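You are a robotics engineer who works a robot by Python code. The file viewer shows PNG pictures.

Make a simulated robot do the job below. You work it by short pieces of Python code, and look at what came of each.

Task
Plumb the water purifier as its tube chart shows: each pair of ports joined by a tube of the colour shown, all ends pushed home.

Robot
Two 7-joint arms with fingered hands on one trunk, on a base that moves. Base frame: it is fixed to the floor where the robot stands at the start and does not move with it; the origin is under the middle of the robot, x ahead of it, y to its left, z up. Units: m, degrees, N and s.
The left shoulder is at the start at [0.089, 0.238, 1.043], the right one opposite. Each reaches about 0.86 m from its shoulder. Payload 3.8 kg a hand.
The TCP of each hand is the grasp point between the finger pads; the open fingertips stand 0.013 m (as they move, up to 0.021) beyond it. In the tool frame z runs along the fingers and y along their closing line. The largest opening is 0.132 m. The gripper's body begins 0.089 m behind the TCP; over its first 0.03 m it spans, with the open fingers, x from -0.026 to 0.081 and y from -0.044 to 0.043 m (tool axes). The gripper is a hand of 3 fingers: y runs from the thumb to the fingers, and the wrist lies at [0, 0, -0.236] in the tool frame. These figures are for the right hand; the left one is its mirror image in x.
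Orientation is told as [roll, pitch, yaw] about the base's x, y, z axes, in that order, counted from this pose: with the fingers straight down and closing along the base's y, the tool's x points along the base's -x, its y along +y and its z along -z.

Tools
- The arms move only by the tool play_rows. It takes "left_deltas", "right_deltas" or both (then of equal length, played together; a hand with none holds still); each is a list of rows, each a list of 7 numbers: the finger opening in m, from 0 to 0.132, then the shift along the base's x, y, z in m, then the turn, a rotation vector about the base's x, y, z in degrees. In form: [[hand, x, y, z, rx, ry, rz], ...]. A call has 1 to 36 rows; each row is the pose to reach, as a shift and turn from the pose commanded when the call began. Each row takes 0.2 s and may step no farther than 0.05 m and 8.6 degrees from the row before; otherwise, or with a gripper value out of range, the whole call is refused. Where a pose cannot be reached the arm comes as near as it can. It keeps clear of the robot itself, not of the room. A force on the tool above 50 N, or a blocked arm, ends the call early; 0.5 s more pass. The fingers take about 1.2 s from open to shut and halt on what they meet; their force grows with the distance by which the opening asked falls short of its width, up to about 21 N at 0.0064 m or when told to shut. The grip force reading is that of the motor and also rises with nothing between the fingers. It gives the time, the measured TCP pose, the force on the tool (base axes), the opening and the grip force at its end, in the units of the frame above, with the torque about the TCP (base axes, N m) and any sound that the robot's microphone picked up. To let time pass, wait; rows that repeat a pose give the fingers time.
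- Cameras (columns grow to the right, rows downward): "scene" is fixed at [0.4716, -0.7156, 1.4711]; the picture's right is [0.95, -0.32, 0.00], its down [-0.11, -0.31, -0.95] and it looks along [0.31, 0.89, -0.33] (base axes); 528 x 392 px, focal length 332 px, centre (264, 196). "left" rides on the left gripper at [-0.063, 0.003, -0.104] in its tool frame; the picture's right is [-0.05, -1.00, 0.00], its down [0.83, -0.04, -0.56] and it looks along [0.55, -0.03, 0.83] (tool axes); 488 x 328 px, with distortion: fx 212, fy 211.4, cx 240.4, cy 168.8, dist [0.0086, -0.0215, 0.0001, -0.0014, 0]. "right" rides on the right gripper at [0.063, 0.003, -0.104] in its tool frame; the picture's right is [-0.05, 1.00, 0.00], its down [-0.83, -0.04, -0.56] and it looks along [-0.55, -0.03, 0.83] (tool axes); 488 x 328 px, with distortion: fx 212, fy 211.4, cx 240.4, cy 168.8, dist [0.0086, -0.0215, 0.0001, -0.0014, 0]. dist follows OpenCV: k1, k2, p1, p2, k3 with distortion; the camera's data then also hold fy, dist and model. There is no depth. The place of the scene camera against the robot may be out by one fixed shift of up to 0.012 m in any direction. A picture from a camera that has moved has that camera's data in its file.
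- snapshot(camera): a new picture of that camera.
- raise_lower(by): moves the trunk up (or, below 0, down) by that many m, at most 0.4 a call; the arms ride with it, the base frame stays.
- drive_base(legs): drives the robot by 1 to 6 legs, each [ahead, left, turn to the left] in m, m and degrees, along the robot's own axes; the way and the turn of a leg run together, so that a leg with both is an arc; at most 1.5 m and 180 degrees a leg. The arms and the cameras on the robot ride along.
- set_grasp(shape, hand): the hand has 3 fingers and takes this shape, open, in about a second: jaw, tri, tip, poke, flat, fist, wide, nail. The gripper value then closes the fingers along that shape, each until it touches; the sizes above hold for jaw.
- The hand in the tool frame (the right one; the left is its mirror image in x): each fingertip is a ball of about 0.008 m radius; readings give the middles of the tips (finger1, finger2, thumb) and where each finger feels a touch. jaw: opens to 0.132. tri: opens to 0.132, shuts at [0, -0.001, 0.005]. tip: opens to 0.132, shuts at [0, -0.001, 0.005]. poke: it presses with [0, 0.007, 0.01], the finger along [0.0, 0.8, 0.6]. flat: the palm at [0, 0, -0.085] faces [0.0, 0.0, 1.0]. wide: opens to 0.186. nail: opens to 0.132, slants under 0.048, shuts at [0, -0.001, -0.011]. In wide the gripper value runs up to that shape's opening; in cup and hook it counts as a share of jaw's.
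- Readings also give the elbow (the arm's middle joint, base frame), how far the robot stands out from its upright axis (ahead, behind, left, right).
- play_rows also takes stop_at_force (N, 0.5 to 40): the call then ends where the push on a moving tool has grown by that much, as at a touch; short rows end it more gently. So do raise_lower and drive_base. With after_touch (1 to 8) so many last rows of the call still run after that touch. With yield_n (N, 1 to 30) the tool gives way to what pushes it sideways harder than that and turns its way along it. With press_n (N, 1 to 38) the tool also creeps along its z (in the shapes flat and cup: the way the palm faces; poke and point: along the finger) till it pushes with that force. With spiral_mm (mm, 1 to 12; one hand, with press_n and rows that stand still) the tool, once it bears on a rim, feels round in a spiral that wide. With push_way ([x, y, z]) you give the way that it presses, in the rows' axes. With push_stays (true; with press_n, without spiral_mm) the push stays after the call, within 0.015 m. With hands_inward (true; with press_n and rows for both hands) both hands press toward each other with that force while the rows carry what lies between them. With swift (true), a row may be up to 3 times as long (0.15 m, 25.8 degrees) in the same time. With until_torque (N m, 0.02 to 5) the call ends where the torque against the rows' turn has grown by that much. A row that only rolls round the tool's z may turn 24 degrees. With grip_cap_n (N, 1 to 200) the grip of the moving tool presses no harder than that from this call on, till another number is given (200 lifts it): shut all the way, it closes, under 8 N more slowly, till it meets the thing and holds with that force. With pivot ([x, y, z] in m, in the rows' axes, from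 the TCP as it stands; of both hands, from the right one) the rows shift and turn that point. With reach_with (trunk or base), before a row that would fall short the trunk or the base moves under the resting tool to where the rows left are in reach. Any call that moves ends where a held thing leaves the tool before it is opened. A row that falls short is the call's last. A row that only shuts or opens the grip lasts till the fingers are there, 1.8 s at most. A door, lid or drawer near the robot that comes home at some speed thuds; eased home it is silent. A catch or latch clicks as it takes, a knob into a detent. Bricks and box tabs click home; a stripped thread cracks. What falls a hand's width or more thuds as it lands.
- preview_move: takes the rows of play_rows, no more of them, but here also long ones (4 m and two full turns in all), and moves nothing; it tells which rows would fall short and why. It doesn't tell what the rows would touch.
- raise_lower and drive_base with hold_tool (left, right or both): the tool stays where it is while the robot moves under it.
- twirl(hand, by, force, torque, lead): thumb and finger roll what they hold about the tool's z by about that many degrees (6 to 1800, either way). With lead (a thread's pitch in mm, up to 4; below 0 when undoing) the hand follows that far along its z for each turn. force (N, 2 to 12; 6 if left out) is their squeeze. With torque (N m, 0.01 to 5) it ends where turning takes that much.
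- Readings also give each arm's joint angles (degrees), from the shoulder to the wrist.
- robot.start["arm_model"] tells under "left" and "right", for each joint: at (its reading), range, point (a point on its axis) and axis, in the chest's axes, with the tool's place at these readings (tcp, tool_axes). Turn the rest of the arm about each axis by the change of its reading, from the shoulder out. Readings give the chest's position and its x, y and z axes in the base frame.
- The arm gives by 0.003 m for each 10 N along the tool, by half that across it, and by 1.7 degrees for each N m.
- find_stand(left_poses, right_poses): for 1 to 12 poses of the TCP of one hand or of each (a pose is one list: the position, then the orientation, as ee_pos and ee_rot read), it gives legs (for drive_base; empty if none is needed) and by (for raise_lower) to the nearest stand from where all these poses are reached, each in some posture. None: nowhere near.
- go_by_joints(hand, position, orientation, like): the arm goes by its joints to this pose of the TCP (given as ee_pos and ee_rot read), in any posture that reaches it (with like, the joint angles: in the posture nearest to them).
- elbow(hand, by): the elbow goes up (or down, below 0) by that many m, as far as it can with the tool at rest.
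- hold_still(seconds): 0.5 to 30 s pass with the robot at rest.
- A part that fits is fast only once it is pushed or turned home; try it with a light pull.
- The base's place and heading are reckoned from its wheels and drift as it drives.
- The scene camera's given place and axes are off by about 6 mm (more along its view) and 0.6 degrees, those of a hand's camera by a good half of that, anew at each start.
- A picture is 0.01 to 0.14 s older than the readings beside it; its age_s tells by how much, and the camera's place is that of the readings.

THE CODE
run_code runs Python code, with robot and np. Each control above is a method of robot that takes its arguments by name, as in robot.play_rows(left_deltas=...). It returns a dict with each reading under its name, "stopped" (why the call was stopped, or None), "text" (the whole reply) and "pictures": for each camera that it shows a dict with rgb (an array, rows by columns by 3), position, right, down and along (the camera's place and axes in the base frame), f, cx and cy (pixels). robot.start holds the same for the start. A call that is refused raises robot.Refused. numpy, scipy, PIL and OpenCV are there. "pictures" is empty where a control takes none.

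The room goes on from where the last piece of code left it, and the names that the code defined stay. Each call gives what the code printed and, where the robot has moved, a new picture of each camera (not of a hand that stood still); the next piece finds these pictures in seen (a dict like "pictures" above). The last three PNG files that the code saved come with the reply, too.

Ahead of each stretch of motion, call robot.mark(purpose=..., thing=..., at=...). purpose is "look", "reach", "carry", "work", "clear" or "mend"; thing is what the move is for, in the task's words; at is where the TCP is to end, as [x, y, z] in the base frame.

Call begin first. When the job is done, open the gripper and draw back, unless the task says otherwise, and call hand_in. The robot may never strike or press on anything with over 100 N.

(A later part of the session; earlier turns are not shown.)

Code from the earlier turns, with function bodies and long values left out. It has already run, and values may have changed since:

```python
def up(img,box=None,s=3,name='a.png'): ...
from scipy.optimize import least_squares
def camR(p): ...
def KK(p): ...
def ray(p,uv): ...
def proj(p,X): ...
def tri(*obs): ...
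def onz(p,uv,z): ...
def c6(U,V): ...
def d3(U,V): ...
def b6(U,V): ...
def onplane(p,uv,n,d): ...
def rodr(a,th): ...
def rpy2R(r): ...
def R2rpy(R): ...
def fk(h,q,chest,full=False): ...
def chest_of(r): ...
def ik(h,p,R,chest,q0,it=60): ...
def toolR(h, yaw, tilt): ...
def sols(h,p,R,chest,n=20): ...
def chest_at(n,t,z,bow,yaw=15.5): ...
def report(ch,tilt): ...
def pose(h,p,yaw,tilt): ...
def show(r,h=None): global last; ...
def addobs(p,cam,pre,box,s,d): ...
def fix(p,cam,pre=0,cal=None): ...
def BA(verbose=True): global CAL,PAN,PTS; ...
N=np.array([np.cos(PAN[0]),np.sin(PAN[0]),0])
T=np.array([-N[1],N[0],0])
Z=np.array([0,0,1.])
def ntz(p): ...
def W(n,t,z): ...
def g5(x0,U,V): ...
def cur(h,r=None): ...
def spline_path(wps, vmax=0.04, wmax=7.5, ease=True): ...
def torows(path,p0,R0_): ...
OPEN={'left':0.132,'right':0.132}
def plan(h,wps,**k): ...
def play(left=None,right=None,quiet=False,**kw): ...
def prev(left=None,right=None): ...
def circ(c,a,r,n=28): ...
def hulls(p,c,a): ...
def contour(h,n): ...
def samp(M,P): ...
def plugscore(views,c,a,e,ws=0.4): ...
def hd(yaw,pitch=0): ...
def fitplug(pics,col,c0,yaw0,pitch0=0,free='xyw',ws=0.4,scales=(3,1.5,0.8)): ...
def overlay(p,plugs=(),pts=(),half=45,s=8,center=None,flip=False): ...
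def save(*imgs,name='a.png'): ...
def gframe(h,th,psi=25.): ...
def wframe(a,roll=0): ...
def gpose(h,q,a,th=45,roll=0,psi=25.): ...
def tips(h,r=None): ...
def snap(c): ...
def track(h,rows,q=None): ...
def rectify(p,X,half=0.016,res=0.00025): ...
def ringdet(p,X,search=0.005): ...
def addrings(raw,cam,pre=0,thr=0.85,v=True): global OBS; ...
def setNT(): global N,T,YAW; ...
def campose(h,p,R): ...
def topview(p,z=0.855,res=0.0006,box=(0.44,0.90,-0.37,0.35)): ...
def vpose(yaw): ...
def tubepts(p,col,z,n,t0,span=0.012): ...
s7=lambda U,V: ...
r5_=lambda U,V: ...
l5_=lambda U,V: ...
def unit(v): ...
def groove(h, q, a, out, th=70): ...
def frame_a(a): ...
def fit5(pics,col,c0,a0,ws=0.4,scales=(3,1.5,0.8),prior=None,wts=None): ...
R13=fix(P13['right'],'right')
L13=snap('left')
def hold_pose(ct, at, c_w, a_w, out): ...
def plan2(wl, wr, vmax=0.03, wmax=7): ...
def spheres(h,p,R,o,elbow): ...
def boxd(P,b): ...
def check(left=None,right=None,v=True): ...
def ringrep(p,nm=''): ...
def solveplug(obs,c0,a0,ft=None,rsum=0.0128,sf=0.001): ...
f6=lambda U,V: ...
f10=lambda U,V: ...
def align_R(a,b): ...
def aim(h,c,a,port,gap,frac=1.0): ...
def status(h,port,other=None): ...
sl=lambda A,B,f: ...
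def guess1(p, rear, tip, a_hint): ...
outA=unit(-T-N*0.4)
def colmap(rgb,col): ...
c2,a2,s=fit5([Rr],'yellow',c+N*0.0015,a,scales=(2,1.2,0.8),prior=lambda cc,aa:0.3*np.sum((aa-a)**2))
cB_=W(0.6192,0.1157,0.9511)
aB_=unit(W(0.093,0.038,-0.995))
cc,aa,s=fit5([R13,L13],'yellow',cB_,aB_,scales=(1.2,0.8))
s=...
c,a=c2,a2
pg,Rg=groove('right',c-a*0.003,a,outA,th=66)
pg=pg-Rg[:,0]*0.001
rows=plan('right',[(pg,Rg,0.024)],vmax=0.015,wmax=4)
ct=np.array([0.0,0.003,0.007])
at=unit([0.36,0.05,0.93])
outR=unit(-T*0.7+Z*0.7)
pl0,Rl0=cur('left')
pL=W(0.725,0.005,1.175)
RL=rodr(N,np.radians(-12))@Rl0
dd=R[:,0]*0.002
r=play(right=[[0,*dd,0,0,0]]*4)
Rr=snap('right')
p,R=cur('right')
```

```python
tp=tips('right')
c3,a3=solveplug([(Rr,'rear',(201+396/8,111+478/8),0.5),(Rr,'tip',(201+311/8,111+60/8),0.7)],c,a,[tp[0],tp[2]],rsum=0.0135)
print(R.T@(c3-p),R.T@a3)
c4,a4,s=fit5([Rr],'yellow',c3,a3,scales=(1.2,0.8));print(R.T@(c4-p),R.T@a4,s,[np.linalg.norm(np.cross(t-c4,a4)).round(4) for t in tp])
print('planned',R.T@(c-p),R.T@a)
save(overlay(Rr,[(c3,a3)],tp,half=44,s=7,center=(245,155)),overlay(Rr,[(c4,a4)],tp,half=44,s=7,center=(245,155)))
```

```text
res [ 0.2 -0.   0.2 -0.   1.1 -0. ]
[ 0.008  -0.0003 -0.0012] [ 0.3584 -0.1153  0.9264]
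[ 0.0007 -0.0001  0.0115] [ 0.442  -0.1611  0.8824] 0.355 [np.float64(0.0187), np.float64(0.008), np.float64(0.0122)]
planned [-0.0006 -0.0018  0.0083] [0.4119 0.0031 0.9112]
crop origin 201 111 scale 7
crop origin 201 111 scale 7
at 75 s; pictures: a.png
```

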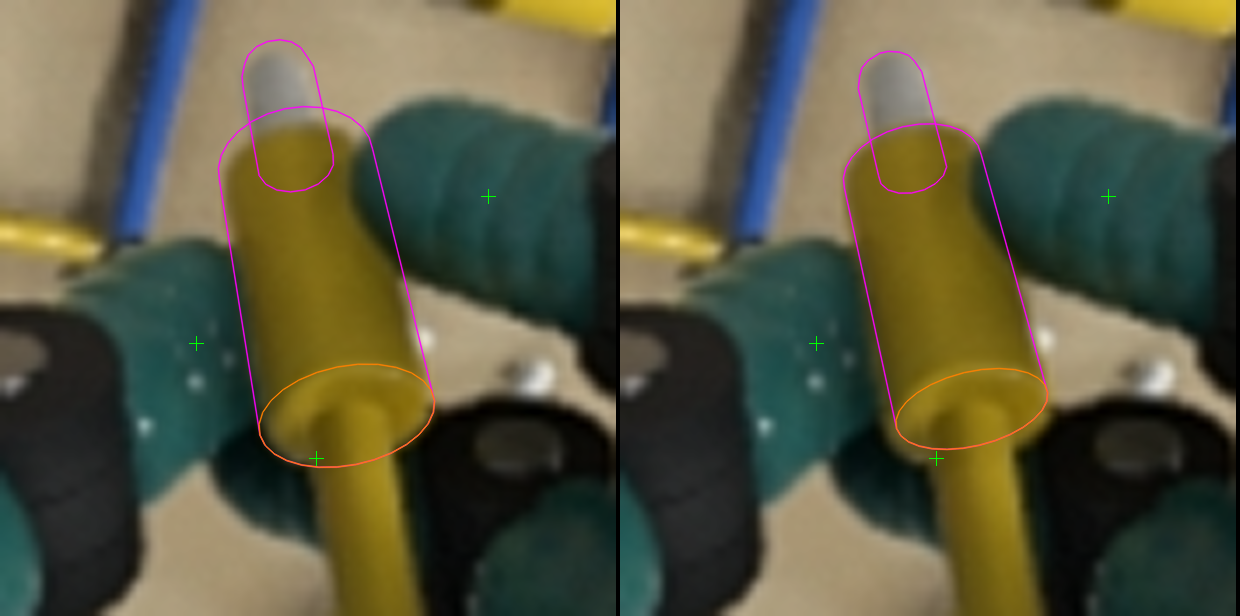

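```python
robot.mark(purpose='mend',thing='other end of the yellow tube',at=(p+R@[0.0038,0,-0.002]).tolist())
dd=R@np.array([0.0038,0,-0.002])
r=play(right=[[0.022,0,0,0,0,0,0],[0.022,*dd,0,0,0],[0.022,*dd,0,0,0]])
Ra=snap('right');pa,Ra_=cur('right');ta=tips('right')
r=play(right=[[0.0,0,0,0,0,0,0]]*5);print(r['right_fingertips'])
Rr=snap('right');p,R=cur('right')
nom=[(p+R@[0.0012,0,0.0072],R@unit([0.4,0,0.91]))]
save(overlay(Ra,nom,ta,half=44,s=7,center=(245,155)),overlay(Rr,nom,tips('right'),half=44,s=7,center=(245,155)))
```

```text
stopped: None t 76.8
right pos [0.6357, 0.0808, 0.9658] rot [18.6, -15.1, 78.8] F [0.4, -0.6, -0.7] M [0.01, -0.01, 0.03] w 0.0222 gf 0.1 q [87.1, 60.8, -71.9, 100.4, 112.6, -74.1, -101.0]
right joints allow a turn about the tool's z of: [310.0, -70.0]
stopped: None t 78.8
right pos [0.6358, 0.0807, 0.9658] rot [18.6, -15.1, 78.9] F [0.6, 1.0, 0.7] M [-0.02, 0.0, -0.02] w 0.0024 gf 7.2 q [87.1, 60.8, -71.9, 100.4, 112.6, -74.2, -101.0]
left_mean force: [-0.09, -0.58, -0.73]
right_mean force: [0.18, 0.07, 0.15]
right_touch: [[0.0075, 0.0055, 0.0086], [-0.0061, 0.0063, 0.0029], [0.0005, -0.0036, 0.0037]]
right joints allow a turn about the tool's z of: [310.0, -70.0]
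[[0.0127, 0.0094, 0.0048], [-0.0122, 0.0084, 0.0049], [-0.0004, -0.0107, 0.0038]]
crop origin 201 111 scale 7
crop origin 201 111 scale 7
at 79 s; pictures: scene, right, a.png
```

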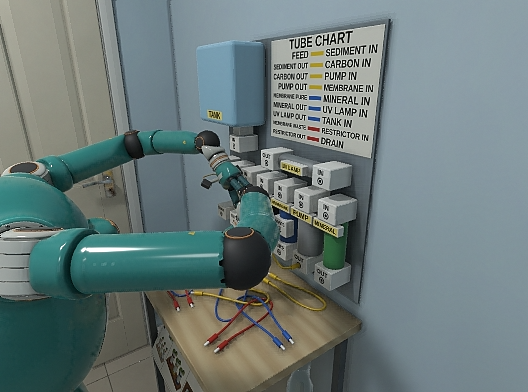

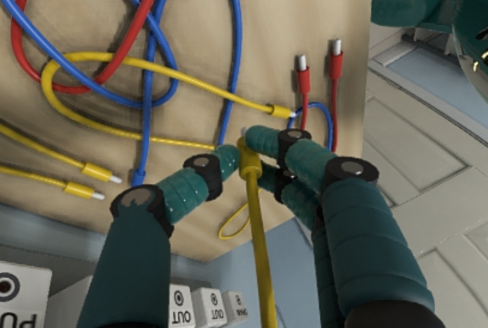

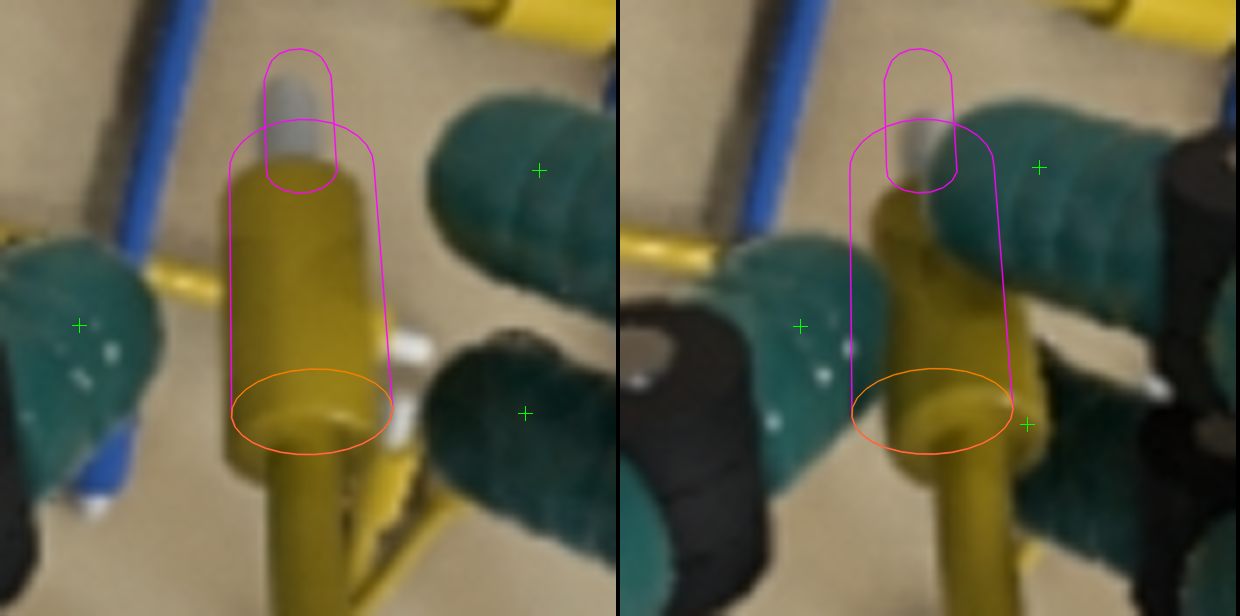

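```python
tp=tips('right')
c3,a3=solveplug([(Rr,'rear',(250.3,172.7),0.5),(Rr,'tip',(244.6,127),0.7)],*nom[0],tp,rsum=0.0132)
print(R.T@(c3-p),R.T@a3,'s of tips',[round((t-c3)@a3,4) for t in tp])
save(overlay(Rr,[(c3,a3)],tp,half=44,s=7,center=(245,155)))
```

```text
res [ 0.2  0.   0.2 -0.1  0.8  0.6 -0.5]
[0.0003 0.0019 0.0038] [ 0.2686 -0.0478  0.9621] s of tips [np.float64(0.0039), np.float64(-0.0026), np.float64(0.0004)]
crop origin 201 111 scale 7
at 79 s; pictures: a.png
```

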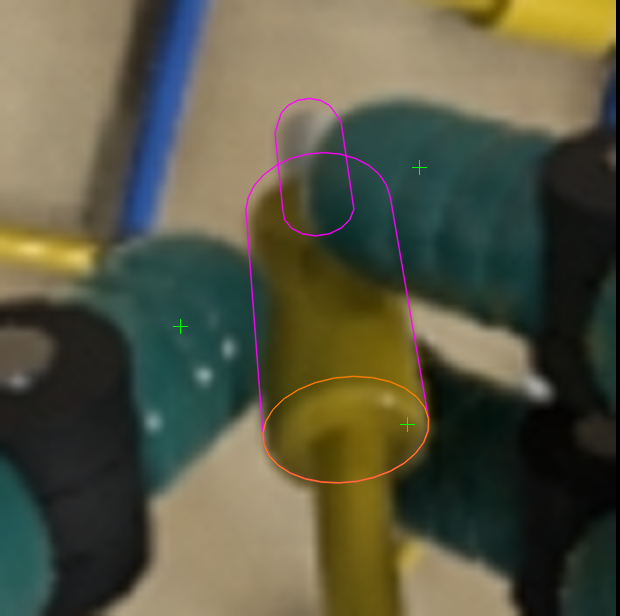

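```python
ct=np.array([0.0,0.002,0.0035]);at=unit([0.22,-0.04,0.97]);outR=unit(-T*0.75+Z*0.66)
pR,RR=hold_pose(ct,at,PTS['MEM_IN']-N*0.045,N,('right',outR))
p0,R=cur('right');pl0,Rl0=cur('left');pL=W(0.725,0.0,1.185);RL=rodr(N,np.radians(-10))@Rl0
pm,Rm=hold_pose(ct,at,W(0.68,-0.125,1.04),unit(N*0.7-Z*0.7),('right',unit(-T+Z*0.25)))
OPEN['left']=0.0;OPEN['right']=0.0
rowsL,rowsR=plan2([(pl0-Rl0[:,2]*0.004,Rl0,0.03),(pl0-Rl0[:,2]*0.05,Rl0,0.04),(pL,RL,0.05),(pL,RL,0.05)],[(p0,R,0),(p0+Z*0.005-T*0.005,sl(R,Rm,0.12),0),(pm,Rm,0),(pR,RR,0)],vmax=0.035,wmax=8)
rowsL=[[0.03,0,0,0,0,0,0]]*2+[[max(w[0],0.03)]+w[1:] for w in rowsL];rowsR=[[0,0,0,0,0,0,0]]*2+rowsR
check(rowsL,rowsR);prev(left=rowsL,right=rowsR)
print(proj(campose('left',pL,RL),[PTS['MEM_IN']-N*0.045,PTS['MEM_IN']]))
```

```text
left end q [ 96.  58. -60.  92. -57.  53. 137.] ok True min|j6| 49.0 {'tank': (0.026, 'body', 18)} {}
right end q [  99.   68.  -84.  133.   13.  -76. -120.] ok True min|j6| 67.0 {} {}
rows 19 hand-hand (0.01, 'kn', 'body', 0) TCP dist max/end 0.199 0.122
19 rows: every row is in reach
left fingertips at the last pose, as now bent (base frame): [[0.681, 0.202, 1.192], [0.704, 0.207, 1.198], [0.692, 0.215, 1.183]]
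right fingertips at the last pose, as now bent (base frame): [[0.767, 0.089, 1.152], [0.757, 0.105, 1.137], [0.758, 0.108, 1.158]]
[[208.0855 119.9761]
 [215.4614 152.8196]]
at 81 s; pictures: scene
```

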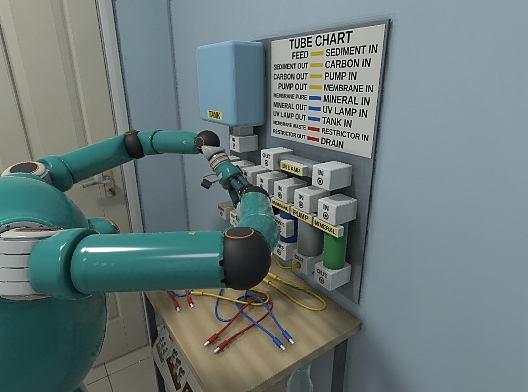

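```python
rowsL=[[w[0] if i<6 else 0.07]+w[1:] for i,w in enumerate(rowsL)]
robot.mark(purpose='carry',thing='yellow tube to MEMBRANE IN',at=pR.tolist())
r=play(left=rowsL,right=rowsR);print(r['right_fingertips'])
Rr=snap('right');Ll=snap('left');p,R=cur('right');pl=[(p+R@ct,R@at)];ringrep(Rr,'R');ringrep(Ll,'L')
save(overlay(Rr,pl,[PTS['MEM_IN']],half=58,s=6,center=(243,145)),overlay(Ll,pl,[PTS['MEM_IN']],half=44,s=8,center=proj(Ll,PTS['MEM_IN']-N*0.03)[0]))
```

```text
stopped: stopped in row 19 (right hand): the force on the tool passed its limit at 51 N (the readings are from after the stop); the commanded pose is now the measured one t 87.6
left pos [0.6984, 0.2015, 1.1857] rot [54.9, 11.8, -162.0] F [0.2, -0.3, -1.1] M [-0.01, -0.01, 0.01] w 0.0699 gf 0.0 q [96.7, 58.1, -60.5, 91.5, -56.7, 53.1, 136.7]
right pos [0.764, 0.0915, 1.1119] rot [-78.0, 36.1, 123.7] F [5.5, -1.8, -15.5] M [0.82, -0.33, 0.32] w 0.0024 gf 10.0 q [91.6, 69.0, -84.6, 132.8, 3.3, -71.1, -115.1]
right_touch: [[0.0061, 0.0084, 0.0058], [-0.0058, 0.0076, 0.0039], [0.0005, -0.0001, 0.0032]]
left joints allow a turn about the tool's z of: [310.0, -100.0]
right joints allow a turn about the tool's z of: [310.0, -100.0]
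stops so far: 1, the hardest at 51 N
stopped in row 19 (right hand): the force on the tool passed its limit at 51 N (the readings are from after the stop); the commanded pose is now the measured one
[[0.012, 0.0111, 0.0049], [-0.0123, 0.0062, 0.0043], [0.0005, -0.0062, 0.0014]]
R CAR_IN 0.86 [ 1.4 -1.5]; R MEM_IN 0.99 [ 0.6 -1.5]; R DRAIN 0.86 [ 0.7 -2.6]; R SED_OUT 0.86 [ 1.9 -2.7]; R UV_OUT 0.98 [ 0.3 -0.8]; R TANK_IN 0.92 [ 1.6 -1.6]; 
L CAR_IN 0.93 [ 2.  -1.6]; L MEM_IN 0.95 [ 2.  -1.4]; L PUMP_IN 0.89 [ 1.3 -0.6]; L RES_OUT 0.96 [-0.1  1.1]; L CAR_OUT 0.93 [ 0.2 -0.2]; L MEM_WASTE 0.92 [ 0.6 -0.9]; L UV_OUT 0.98 [ 1.4 -2.5]; 
crop origin 185 87 scale 6
crop origin 164 86 scale 8
at 88 s; hardest force stop 51 N; pictures: scene, right, left, a.png
```

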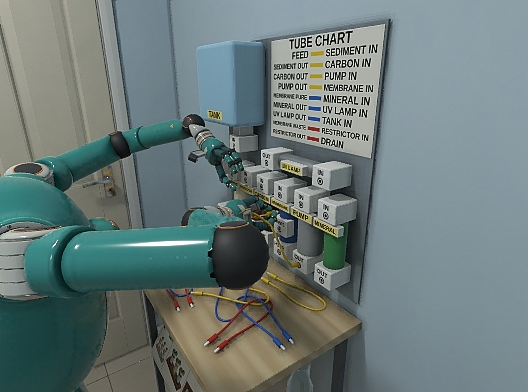

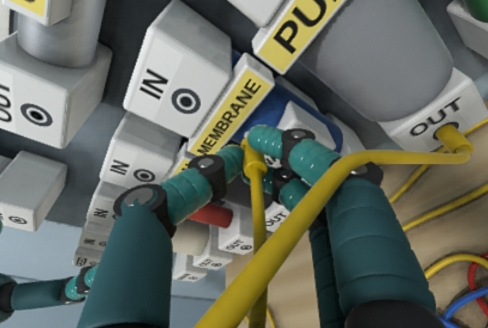

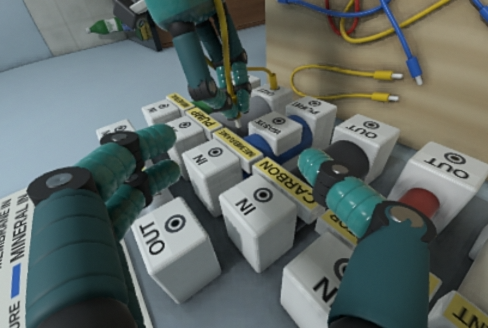

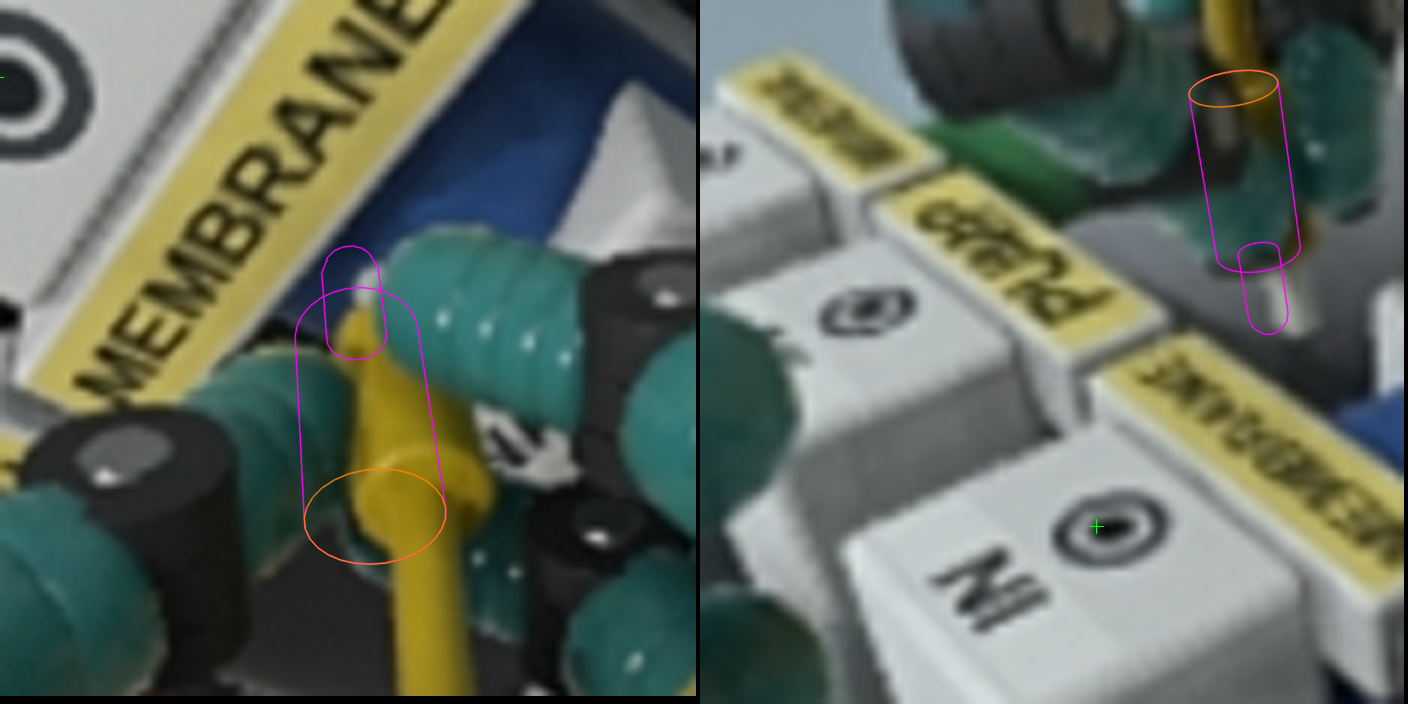

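```python
robot.mark(purpose='mend',thing='yellow tube',at=pR.tolist())
d=-Z*0.035-T*0.012
r=play(right=[[0,*(d*f),0,0,0] for f in (0.4,0.8,1)])
p0,R=cur('right');cw=p0+R@ct;aw=R@at
def rolled(ang,shift): Q=rodr(aw,np.radians(ang));return (cw+shift+Q@(p0-cw),Q@R,0)
rows=plan('right',[rolled(50,-N*0.005),rolled(100,-N*0.008+Z*0.005)],wmax=8.2)
check(None,rows)
r=play(right=rows,stop_at_force=5);print(r['right_fingertips'])
```

```text
stopped: None t 88.8
right pos [0.7665, 0.0814, 1.0833] rot [-76.8, 37.3, 123.8] F [-0.4, 0.1, -0.7] M [0.0, -0.03, 0.05] w 0.0022 gf 9.8 q [88.1, 68.8, -86.3, 132.0, -1.0, -70.8, -114.6]
right_touch: [[0.0075, 0.0074, 0.0059], [-0.0059, 0.0075, 0.0028], [0.0008, -0.0009, 0.0031]]
right joints allow a turn about the tool's z of: [310.0, -100.0]
stops so far: 1, the hardest at 51 N
right end q [ 52.  58. -58. 128. -35. -67. -27.] ok True min|j6| 64.0 {} {}
rows 14 hand-hand (0.102, 'tip', 'kn', 0) TCP dist max/end 0.173 0.171
stopped: None t 92.1
right pos [0.7594, 0.077, 1.0883] rot [-108.2, -59.3, 131.4] F [1.4, 0.8, 0.0] M [-0.01, 0.0, 0.02] w 0.0016 gf 10.0 q [52.9, 58.9, -58.8, 128.9, -34.6, -67.4, -26.2]
right_touch: [[0.0072, 0.0078, 0.006], [-0.0062, 0.0056, 0.0032], [-0.0006, 0.0, 0.0026]]
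right joints allow a turn about the tool's z of: [240.0, -200.0]
stops so far: 1, the hardest at 51 N
[[0.0117, 0.0103, 0.0059], [-0.0117, 0.0045, 0.0041], [-0.0004, -0.0072, 0.0026]]
at 92 s; pictures: scene, right
```

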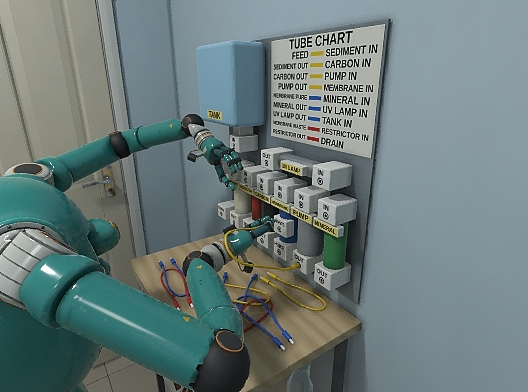

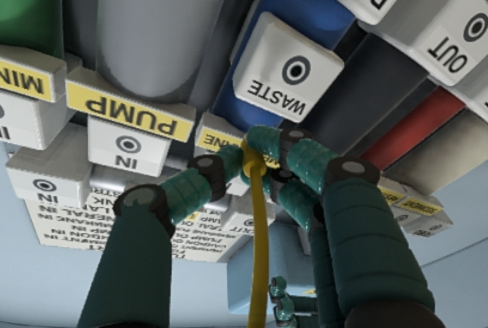

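```python
up(seen['scene']['rgb'],(195,190,330,300),9,'a.png');up(snap('left')['rgb'],(130,0,330,150),6,'b.png')
```

```text
at 94 s; pictures: a.png, b.png
```

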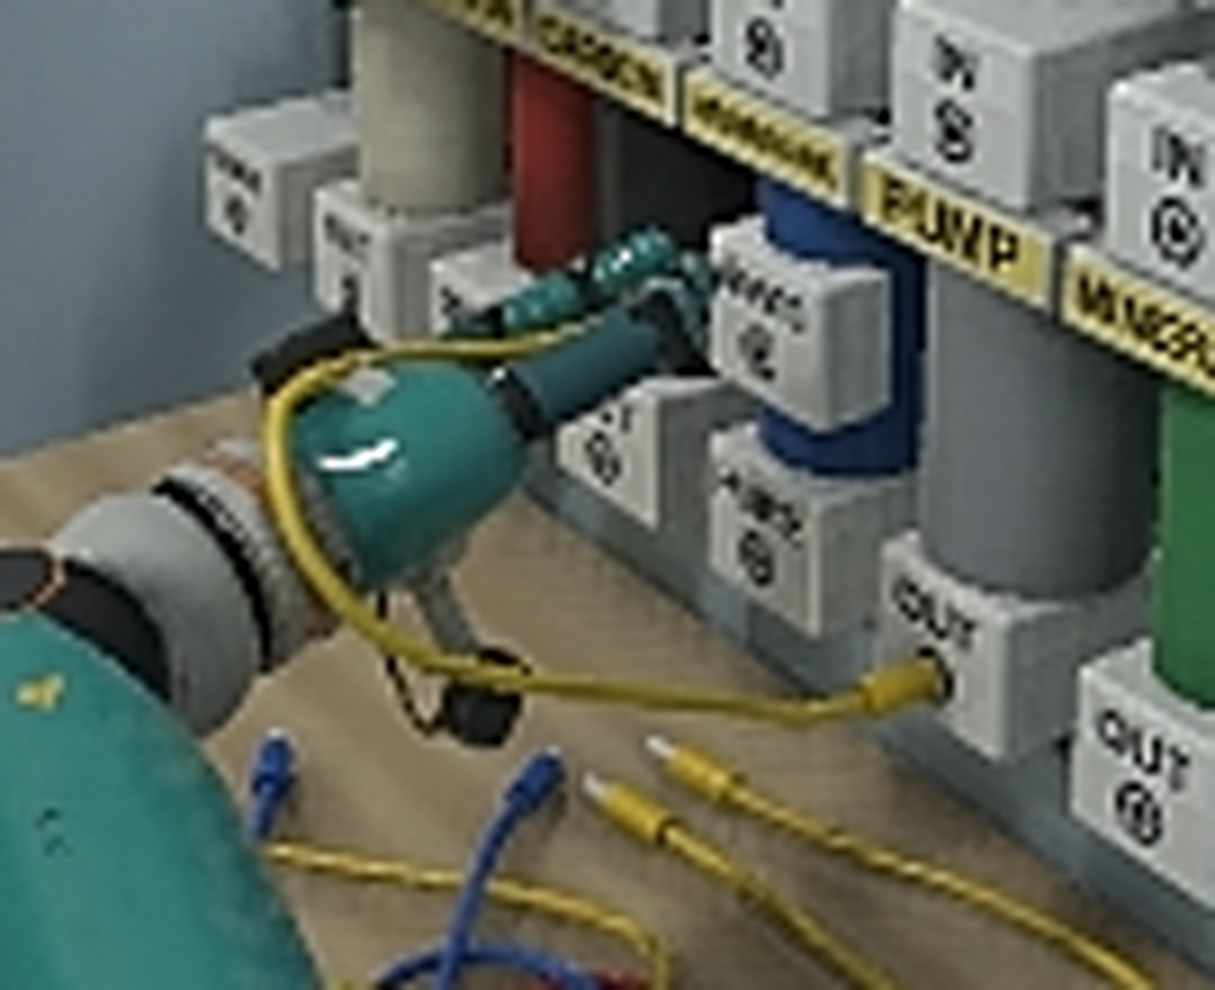

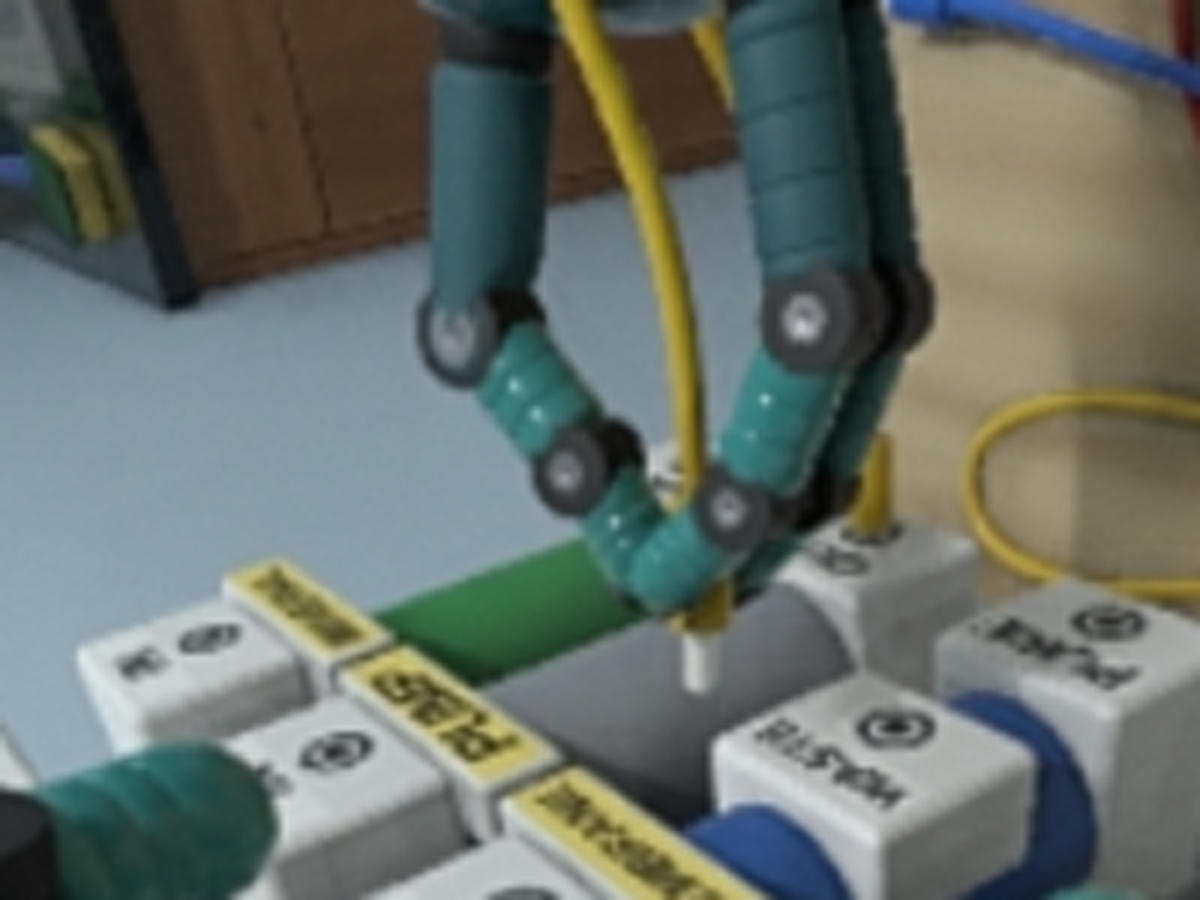

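```python
Ll=snap('left');Rr=snap('right');p0,R=cur('right');tp=tips('right')
OFF={'tip':0.027,'ball':0.0238,'front':0.013,'rear':-0.013}
def solveplug(obs,c0,a0,ft=None,rsum=0.0132,sf=0.001,v=True):
    e1,e2=frame_a(a0)
    def un(x): return c0+x[:3]/1000,unit(a0+(e1*x[3]+e2*x[4])*0.05)
    def res(x):
        c,a=un(x);o=[]
        for p,k,uv,sg in obs:
            if k in OFF: o+=list((proj(p,c+a*OFF[k])[0]-uv)/sg)
            else:
                u=proj(p,[c-a*0.013,c+a*0.02]);d=unit(u[1]-u[0]);w=np.array(uv)-u[0];o.append((d[0]*w[1]-d[1]*w[0])/sg)
        for t in ft or []: o.append((np.linalg.norm(np.cross(t-c,a))-rsum)/sf)
        return np.r_[o,x*0.03]
    s=least_squares(res,np.zeros(5))
    if v: print('res',s.fun[:-5].round(1))
    return un(s.x)
c,a=solveplug([(Ll,'tip',(130+698/6,693/6),0.7),(Ll,'axis',(130+700/6,620/6),0.5),(Ll,'axis',(130+693/6,490/6),1.0),(Rr,'rear',(255.5,169.5),1.0)],p0+R@ct,R@at,tp)
ct,at=R.T@(c-p0),R.T@a;print(ct,at,ntz(a))
camdir=unit(R[:,0]-a*(a@R[:,0]));outR=rodr(N,np.radians(65))@camdir;print(ntz(camdir),ntz(outR))
pR,RR=hold_pose(ct,at,PTS['MEM_IN']-N*0.037-Z*0.001,N,('right',outR))
rows=plan('right',[(p0+(pR-p0)*0.35,sl(R,RR,0.7),0),(pR,RR,0)],vmax=0.02,wmax=8.2);check(None,rows)
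robot.mark(purpose='carry',thing='yellow tube to MEMBRANE IN',at=pR.tolist())
r=play(right=rows,stop_at_force=4);print(r['right_fingertips'])
Rr=snap('right');Ll=snap('left');p,R=cur('right');pl=[(p+R@ct,R@at)];ringrep(Rr,'R');ringrep(Ll,'L')
save(overlay(Rr,pl,[PTS['MEM_IN']],half=44,s=8,center=(245,150)),overlay(Ll,pl,[PTS['MEM_IN']],half=35,s=10,center=proj(Ll,PTS['MEM_IN']-N*0.025)[0]))
```

```text
res [ 0.1  0.4 -0.2  1.4 -0.6  0.5 -1.8 -1.1 -0.5]
[0.002  0.0045 0.0079] [ 0.2932 -0.2072  0.9333] [ 0.9866 -0.1629 -0.0028]
[-0.074  -0.4327 -0.8985] [-0.074   0.6315 -0.7719]
right end q [ 45.  37. -43. 123. -49. -67.  22.] ok True min|j6| 65.0 {} {}
rows 10 hand-hand (0.064, 'tip', 'kn', 9) TCP dist max/end 0.17 0.132
stopped: None t 100.2
right pos [0.7612, 0.0959, 1.1435] rot [121.7, -47.5, -99.5] F [-0.5, -0.6, -0.1] M [-0.03, -0.02, 0.03] w 0.0016 gf 7.0 q [44.9, 36.9, -43.0, 122.6, -49.1, -67.4, 22.2]
right_touch: [[0.0058, 0.0081, 0.0053], [-0.0054, 0.0065, 0.0032], [0.0006, 0.0, 0.0033]]
right joints allow a turn about the tool's z of: [170.0, -280.0]
stops so far: 1, the hardest at 51 N
[[0.0117, 0.0103, 0.0059], [-0.012, 0.0039, 0.0043], [-0.0004, -0.0072, 0.0026]]
R MEM_IN 0.98 [-1.1 -0. ]; 
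L CAR_IN 0.94 [ 0.  -0.8]; L MEM_IN 0.96 [-0.9 -0.7]; L PUMP_IN 0.88 [-2.8 -0.2]; L RES_OUT 0.96 [-1.2  0.6]; L CAR_OUT 0.93 [-1.5 -0.8]; L MEM_PURE 0.88 [-2.5 -1.4]; L MEM_WASTE 0.89 [-1.9 -1.1]; L UV_OUT 0.98 [-0.9 -1.1]; 
crop origin 201 106 scale 8
crop origin 177 100 scale 10
at 101 s; pictures: scene, right, a.png
```

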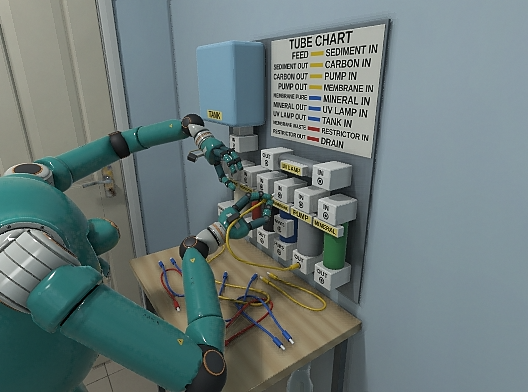

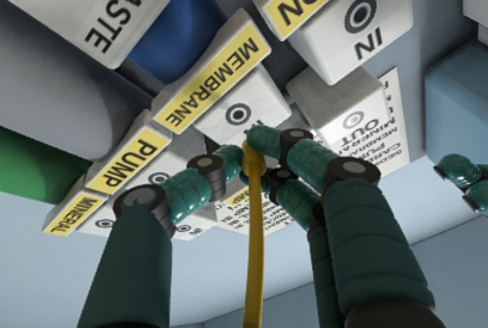

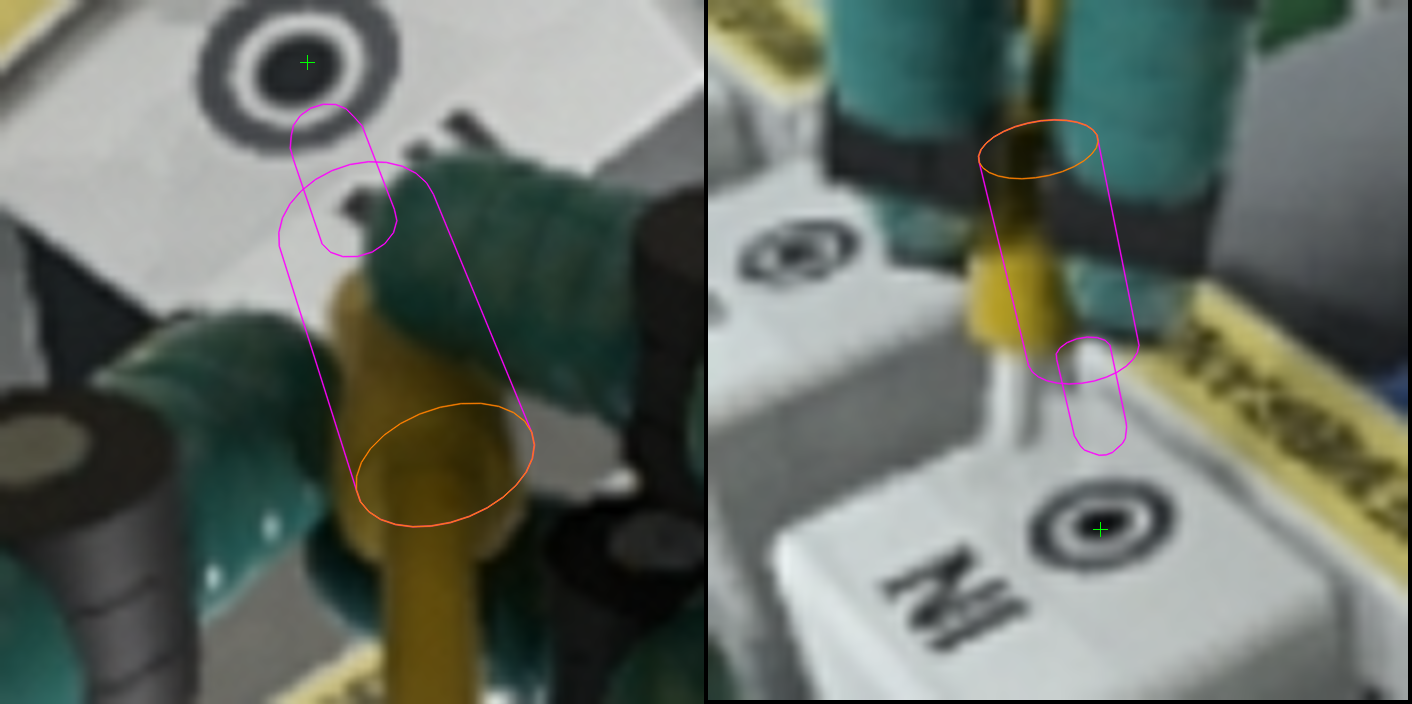

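```python
tp=tips('right')
c,a=solveplug([(Ll,'tip',(207.2,144.8),0.6),(Ll,'axis',(208.0,132),0.5),(Ll,'axis',(209.5,116),1.0),(Rr,'rear',(254.5,168.5),0.7),(Rr,'axis',(251.6,142),0.8)],p+R@[0,0.003,0.005],R@unit([0.1,-0.05,1]),tp,sf=0.0015)
ct,at=R.T@(c-p),R.T@a;print(ct,at,ntz(a),'tip',ntz(c+a*0.027-PTS['MEM_IN']))
save(overlay(Rr,[(c,a)],[PTS['MEM_IN']],half=44,s=7,center=(245,150)),overlay(Ll,[(c,a)],[PTS['MEM_IN']],half=35,s=9,center=proj(Ll,PTS['MEM_IN']-N*0.025)[0]))
```

```text
res [-0.2 -0.1  0.7  0.5  0.1 -0.1 -0.2  0.6 -1.8 -0.1]
[-0.0016  0.0057  0.0051] [ 0.0318 -0.0065  0.9995] [ 0.9448 -0.0033  0.3276] tip [-0.0163 -0.001   0.0087]
crop origin 201 106 scale 7
crop origin 177 100 scale 9
at 101 s; pictures: a.png
```

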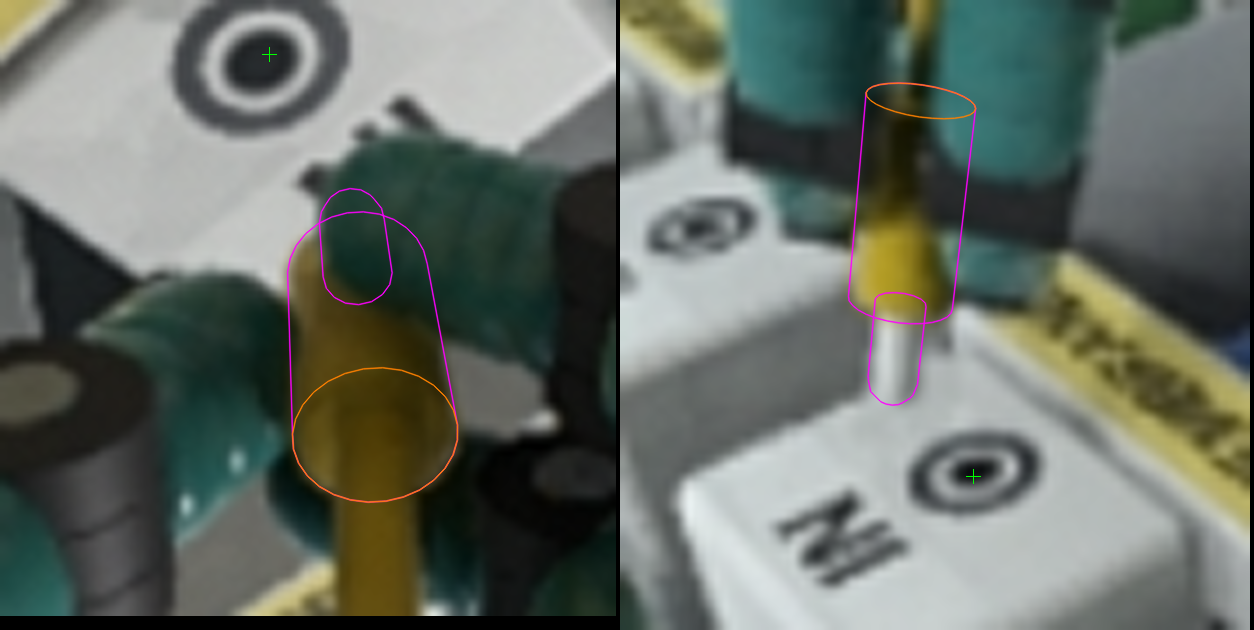

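```python
PTS['MEM_IN']=PTS['MEM_IN']-T*0.001-Z*0.0003
pn,Rn=aim('right',c,a,'MEM_IN',0.004)
rows=plan('right',[(pn,Rn,0)],vmax=0.01,wmax=6);check(None,rows)
r=play(right=rows);print(r['right_fingertips'])
def look(h,port,half=(44,30)):
    global Rr,Ll,p,R,pl
    Rr=snap('right');Ll=snap('left');p,R=cur(h);pl=[(p+R@ct,R@at)];own,oth=(Rr,Ll) if h=='right' else (Ll,Rr)
    print('pred tip',ntz(pl[0][0]+pl[0][1]*0.027-PTS[port]),ntz(pl[0][1]),'F',ntz(np.array(last[h+'_contact_force'])).round(1))
    save(overlay(own,pl,[PTS[port]],half=40,s=8,center=(245,150)),overlay(oth,pl,[PTS[port]],half=32,s=10,center=proj(oth,PTS[port]-N*0.018)[0]))
look('right','MEM_IN')
```

```text
right end q [ 52.  37. -37. 128. -19. -81.   7.] ok True min|j6| 69.0 {'low': (0.036, 'kn', 4)} {}
rows 5 hand-hand (0.056, 'tip', 'kn', 3) TCP dist max/end 0.134 0.134
stopped: None t 104.2
right pos [0.7698, 0.0978, 1.1455] rot [92.3, -52.9, -76.7] F [-0.1, 0.1, -0.4] M [0.04, 0.0, 0.02] w 0.0015 gf 7.1 q [52.0, 36.7, -36.4, 128.2, -18.9, -81.4, 5.7]
right_touch: [[0.0057, 0.0078, 0.0056], [-0.0067, 0.0053, 0.0026], [0.0006, -0.0001, 0.0032]]
right joints allow a turn about the tool's z of: [130.0, -280.0]
stops so far: 1, the hardest at 51 N
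[[0.0117, 0.0103, 0.0059], [-0.012, 0.0039, 0.0043], [-0.0004, -0.0072, 0.0026]]
pred tip [-0.0041 -0.0004  0.0006] [ 1.     -0.0021 -0.0051] F [-0.1  0.1 -0.4]
crop origin 205 110 scale 8
crop origin 181 108 scale 10
at 104 s; pictures: scene, right, a.png
```

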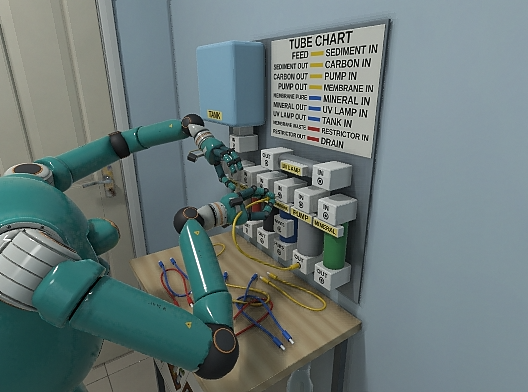

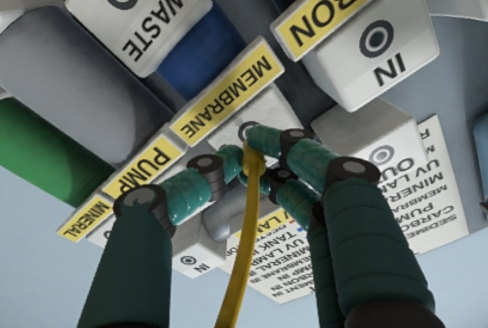

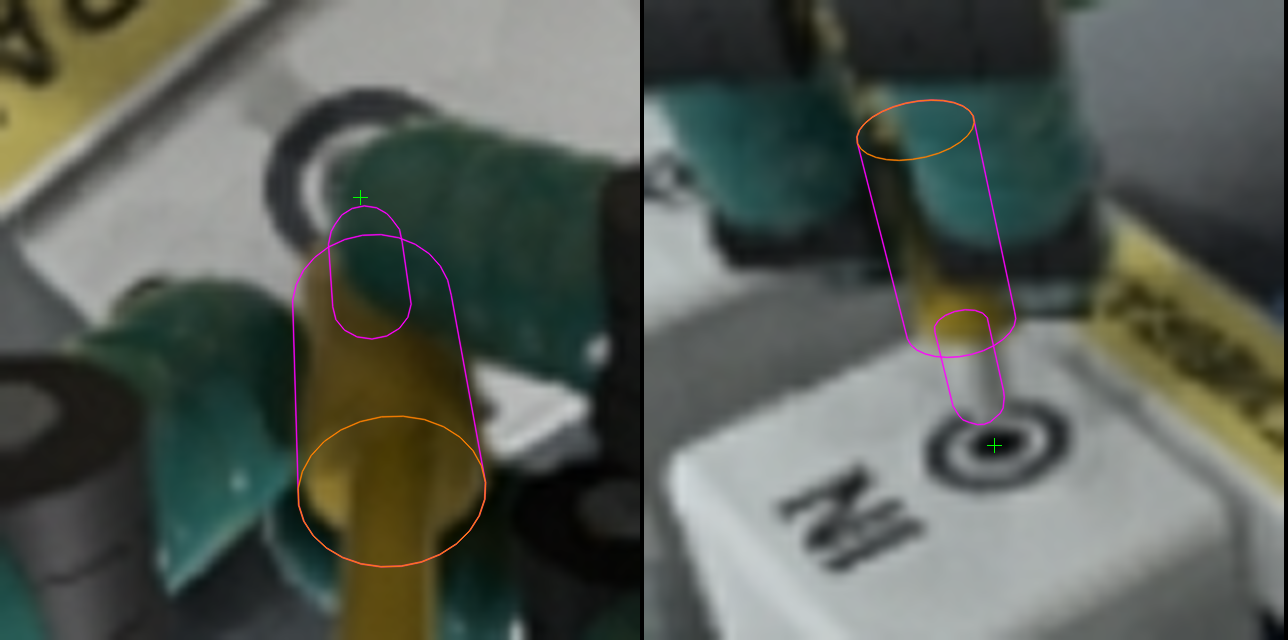

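```python
def depth(h,port):
    p,R=cur(h);return ntz(p+R@(ct+at*0.027)-PTS[port])
def insert(h,port,col,d0=np.zeros(3),press=18,grip=17):
    robot.mark(purpose='work',thing=col+' tube into '+port.replace('_',' '),at=(cur(h)[0]+N*(0.014-depth(h,port)[0])).tolist())
    g=-depth(h,port)[0];ss=list(np.arange(0.002,g+0.0135,0.004))+[g+0.014]
    r=play(**{h:[[0,*(d0+N*s),0,0,0] for s in ss]},stop_at_force=5)
    d=depth(h,port);print('depth',d,last[h+'_fingertips'])
    if d[0]<0.005: print('NOT IN');return False
    r=play(**{h:[[0,0,0,0,0,0,0]]*8},press_n=press,push_way=N.tolist(),grip_cap_n=grip)
    print('depth',depth(h,port),last[h+'_fingertips'])
    if 'snap' not in r['text']: print('NO SNAP');return False
    pull(h,port);return True
def pull(h,port):
    r=play(**{h:[[0,0,0,0,0,0,0]]*5},press_n=4,push_way=(-N).tolist(),grip_cap_n=12)
    print('pulled: depth',depth(h,port),'F',ntz(np.array(last[h+'_contact_force'])).round(1))
ok=insert('right','MEM_IN','yellow',-Z*0.0003);look('right','MEM_IN')
```

```text
stopped: stopped in row 5 (right hand): the force on the tool changed by as much as was asked; the commanded pose now lies on the row's line, as far along as the tool got t 106.3
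right pos [0.782, 0.1009, 1.146] rot [92.4, -53.0, -76.6] F [-0.2, 0.0, -0.8] M [-0.01, 0.0, 0.03] w 0.0012 gf 10.1 q [52.7, 36.5, -36.0, 125.5, -18.5, -79.3, 5.9]
right_touch: [[0.0073, 0.0086, 0.0049], [-0.0057, 0.0055, 0.0027], [0.0005, 0.0003, 0.003]]
right joints allow a turn about the tool's z of: [130.0, -280.0]
stops so far: 1, the hardest at 51 N
stopped in row 5 (right hand): the force on the tool changed by as much as was asked; the commanded pose now lies on the row's line, as far along as the tool got
depth [ 0.0085 -0.0007  0.0011] [[0.0127, 0.0089, 0.0067], [-0.012, 0.0039, 0.0043], [-0.0004, -0.0072, 0.0026]]
stopped: None t 108.1
right pos [0.7918, 0.1039, 1.1462] rot [92.3, -53.0, -76.6] F [-11.1, -5.9, -2.1] M [-0.03, -0.01, 0.02] w 0.002 gf 17.3 q [53.0, 36.4, -35.7, 123.4, -18.1, -77.5, 6.2]
left_mean force: [-0.15, 0.23, 0.03]
right_mean force: [-10.05, -3.61, -1.8]
right_touch: [[0.0058, 0.0083, 0.0005], [-0.0062, 0.0072, -0.001], [0.0003, 0.0014, 0.0016]]
right joints allow a turn about the tool's z of: [130.0, -270.0]
heard: snap
stops so far: 1, the hardest at 51 N
depth [ 0.0187 -0.0006  0.0013] [[0.0122, 0.0051, 0.0034], [-0.0121, 0.0034, 0.0014], [-0.0003, -0.005, 0.0021]]
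stopped: None t 109.4
right pos [0.791, 0.1023, 1.1446] rot [92.0, -52.9, -76.6] F [5.9, -0.9, -1.3] M [-0.01, 0.04, -0.06] w 0.0001 gf 11.7 q [52.9, 36.2, -35.6, 124.2, -18.3, -78.5, 5.8]
left_mean force: [-0.11, -0.1, -0.22]
right_mean force: [1.96, -1.05, -1.68]
right_touch: [[0.0059, 0.0073, 0.0021], [-0.0058, 0.0086, -0.0002], [-0.0003, 0.002, 0.0016]]
right joints allow a turn about the tool's z of: [130.0, -270.0]
stops so far: 1, the hardest at 51 N
pulled: depth [ 0.0175 -0.0021 -0.0004] F [ 5.4 -2.5 -1.3]
pred tip [ 0.0175 -0.0021 -0.0004] [ 1.     -0.0045 -0.0082] F [ 5.4 -2.5 -1.3]
crop origin 205 110 scale 8
crop origin 182 107 scale 10
at 109 s; pictures: scene, right, a.png
```

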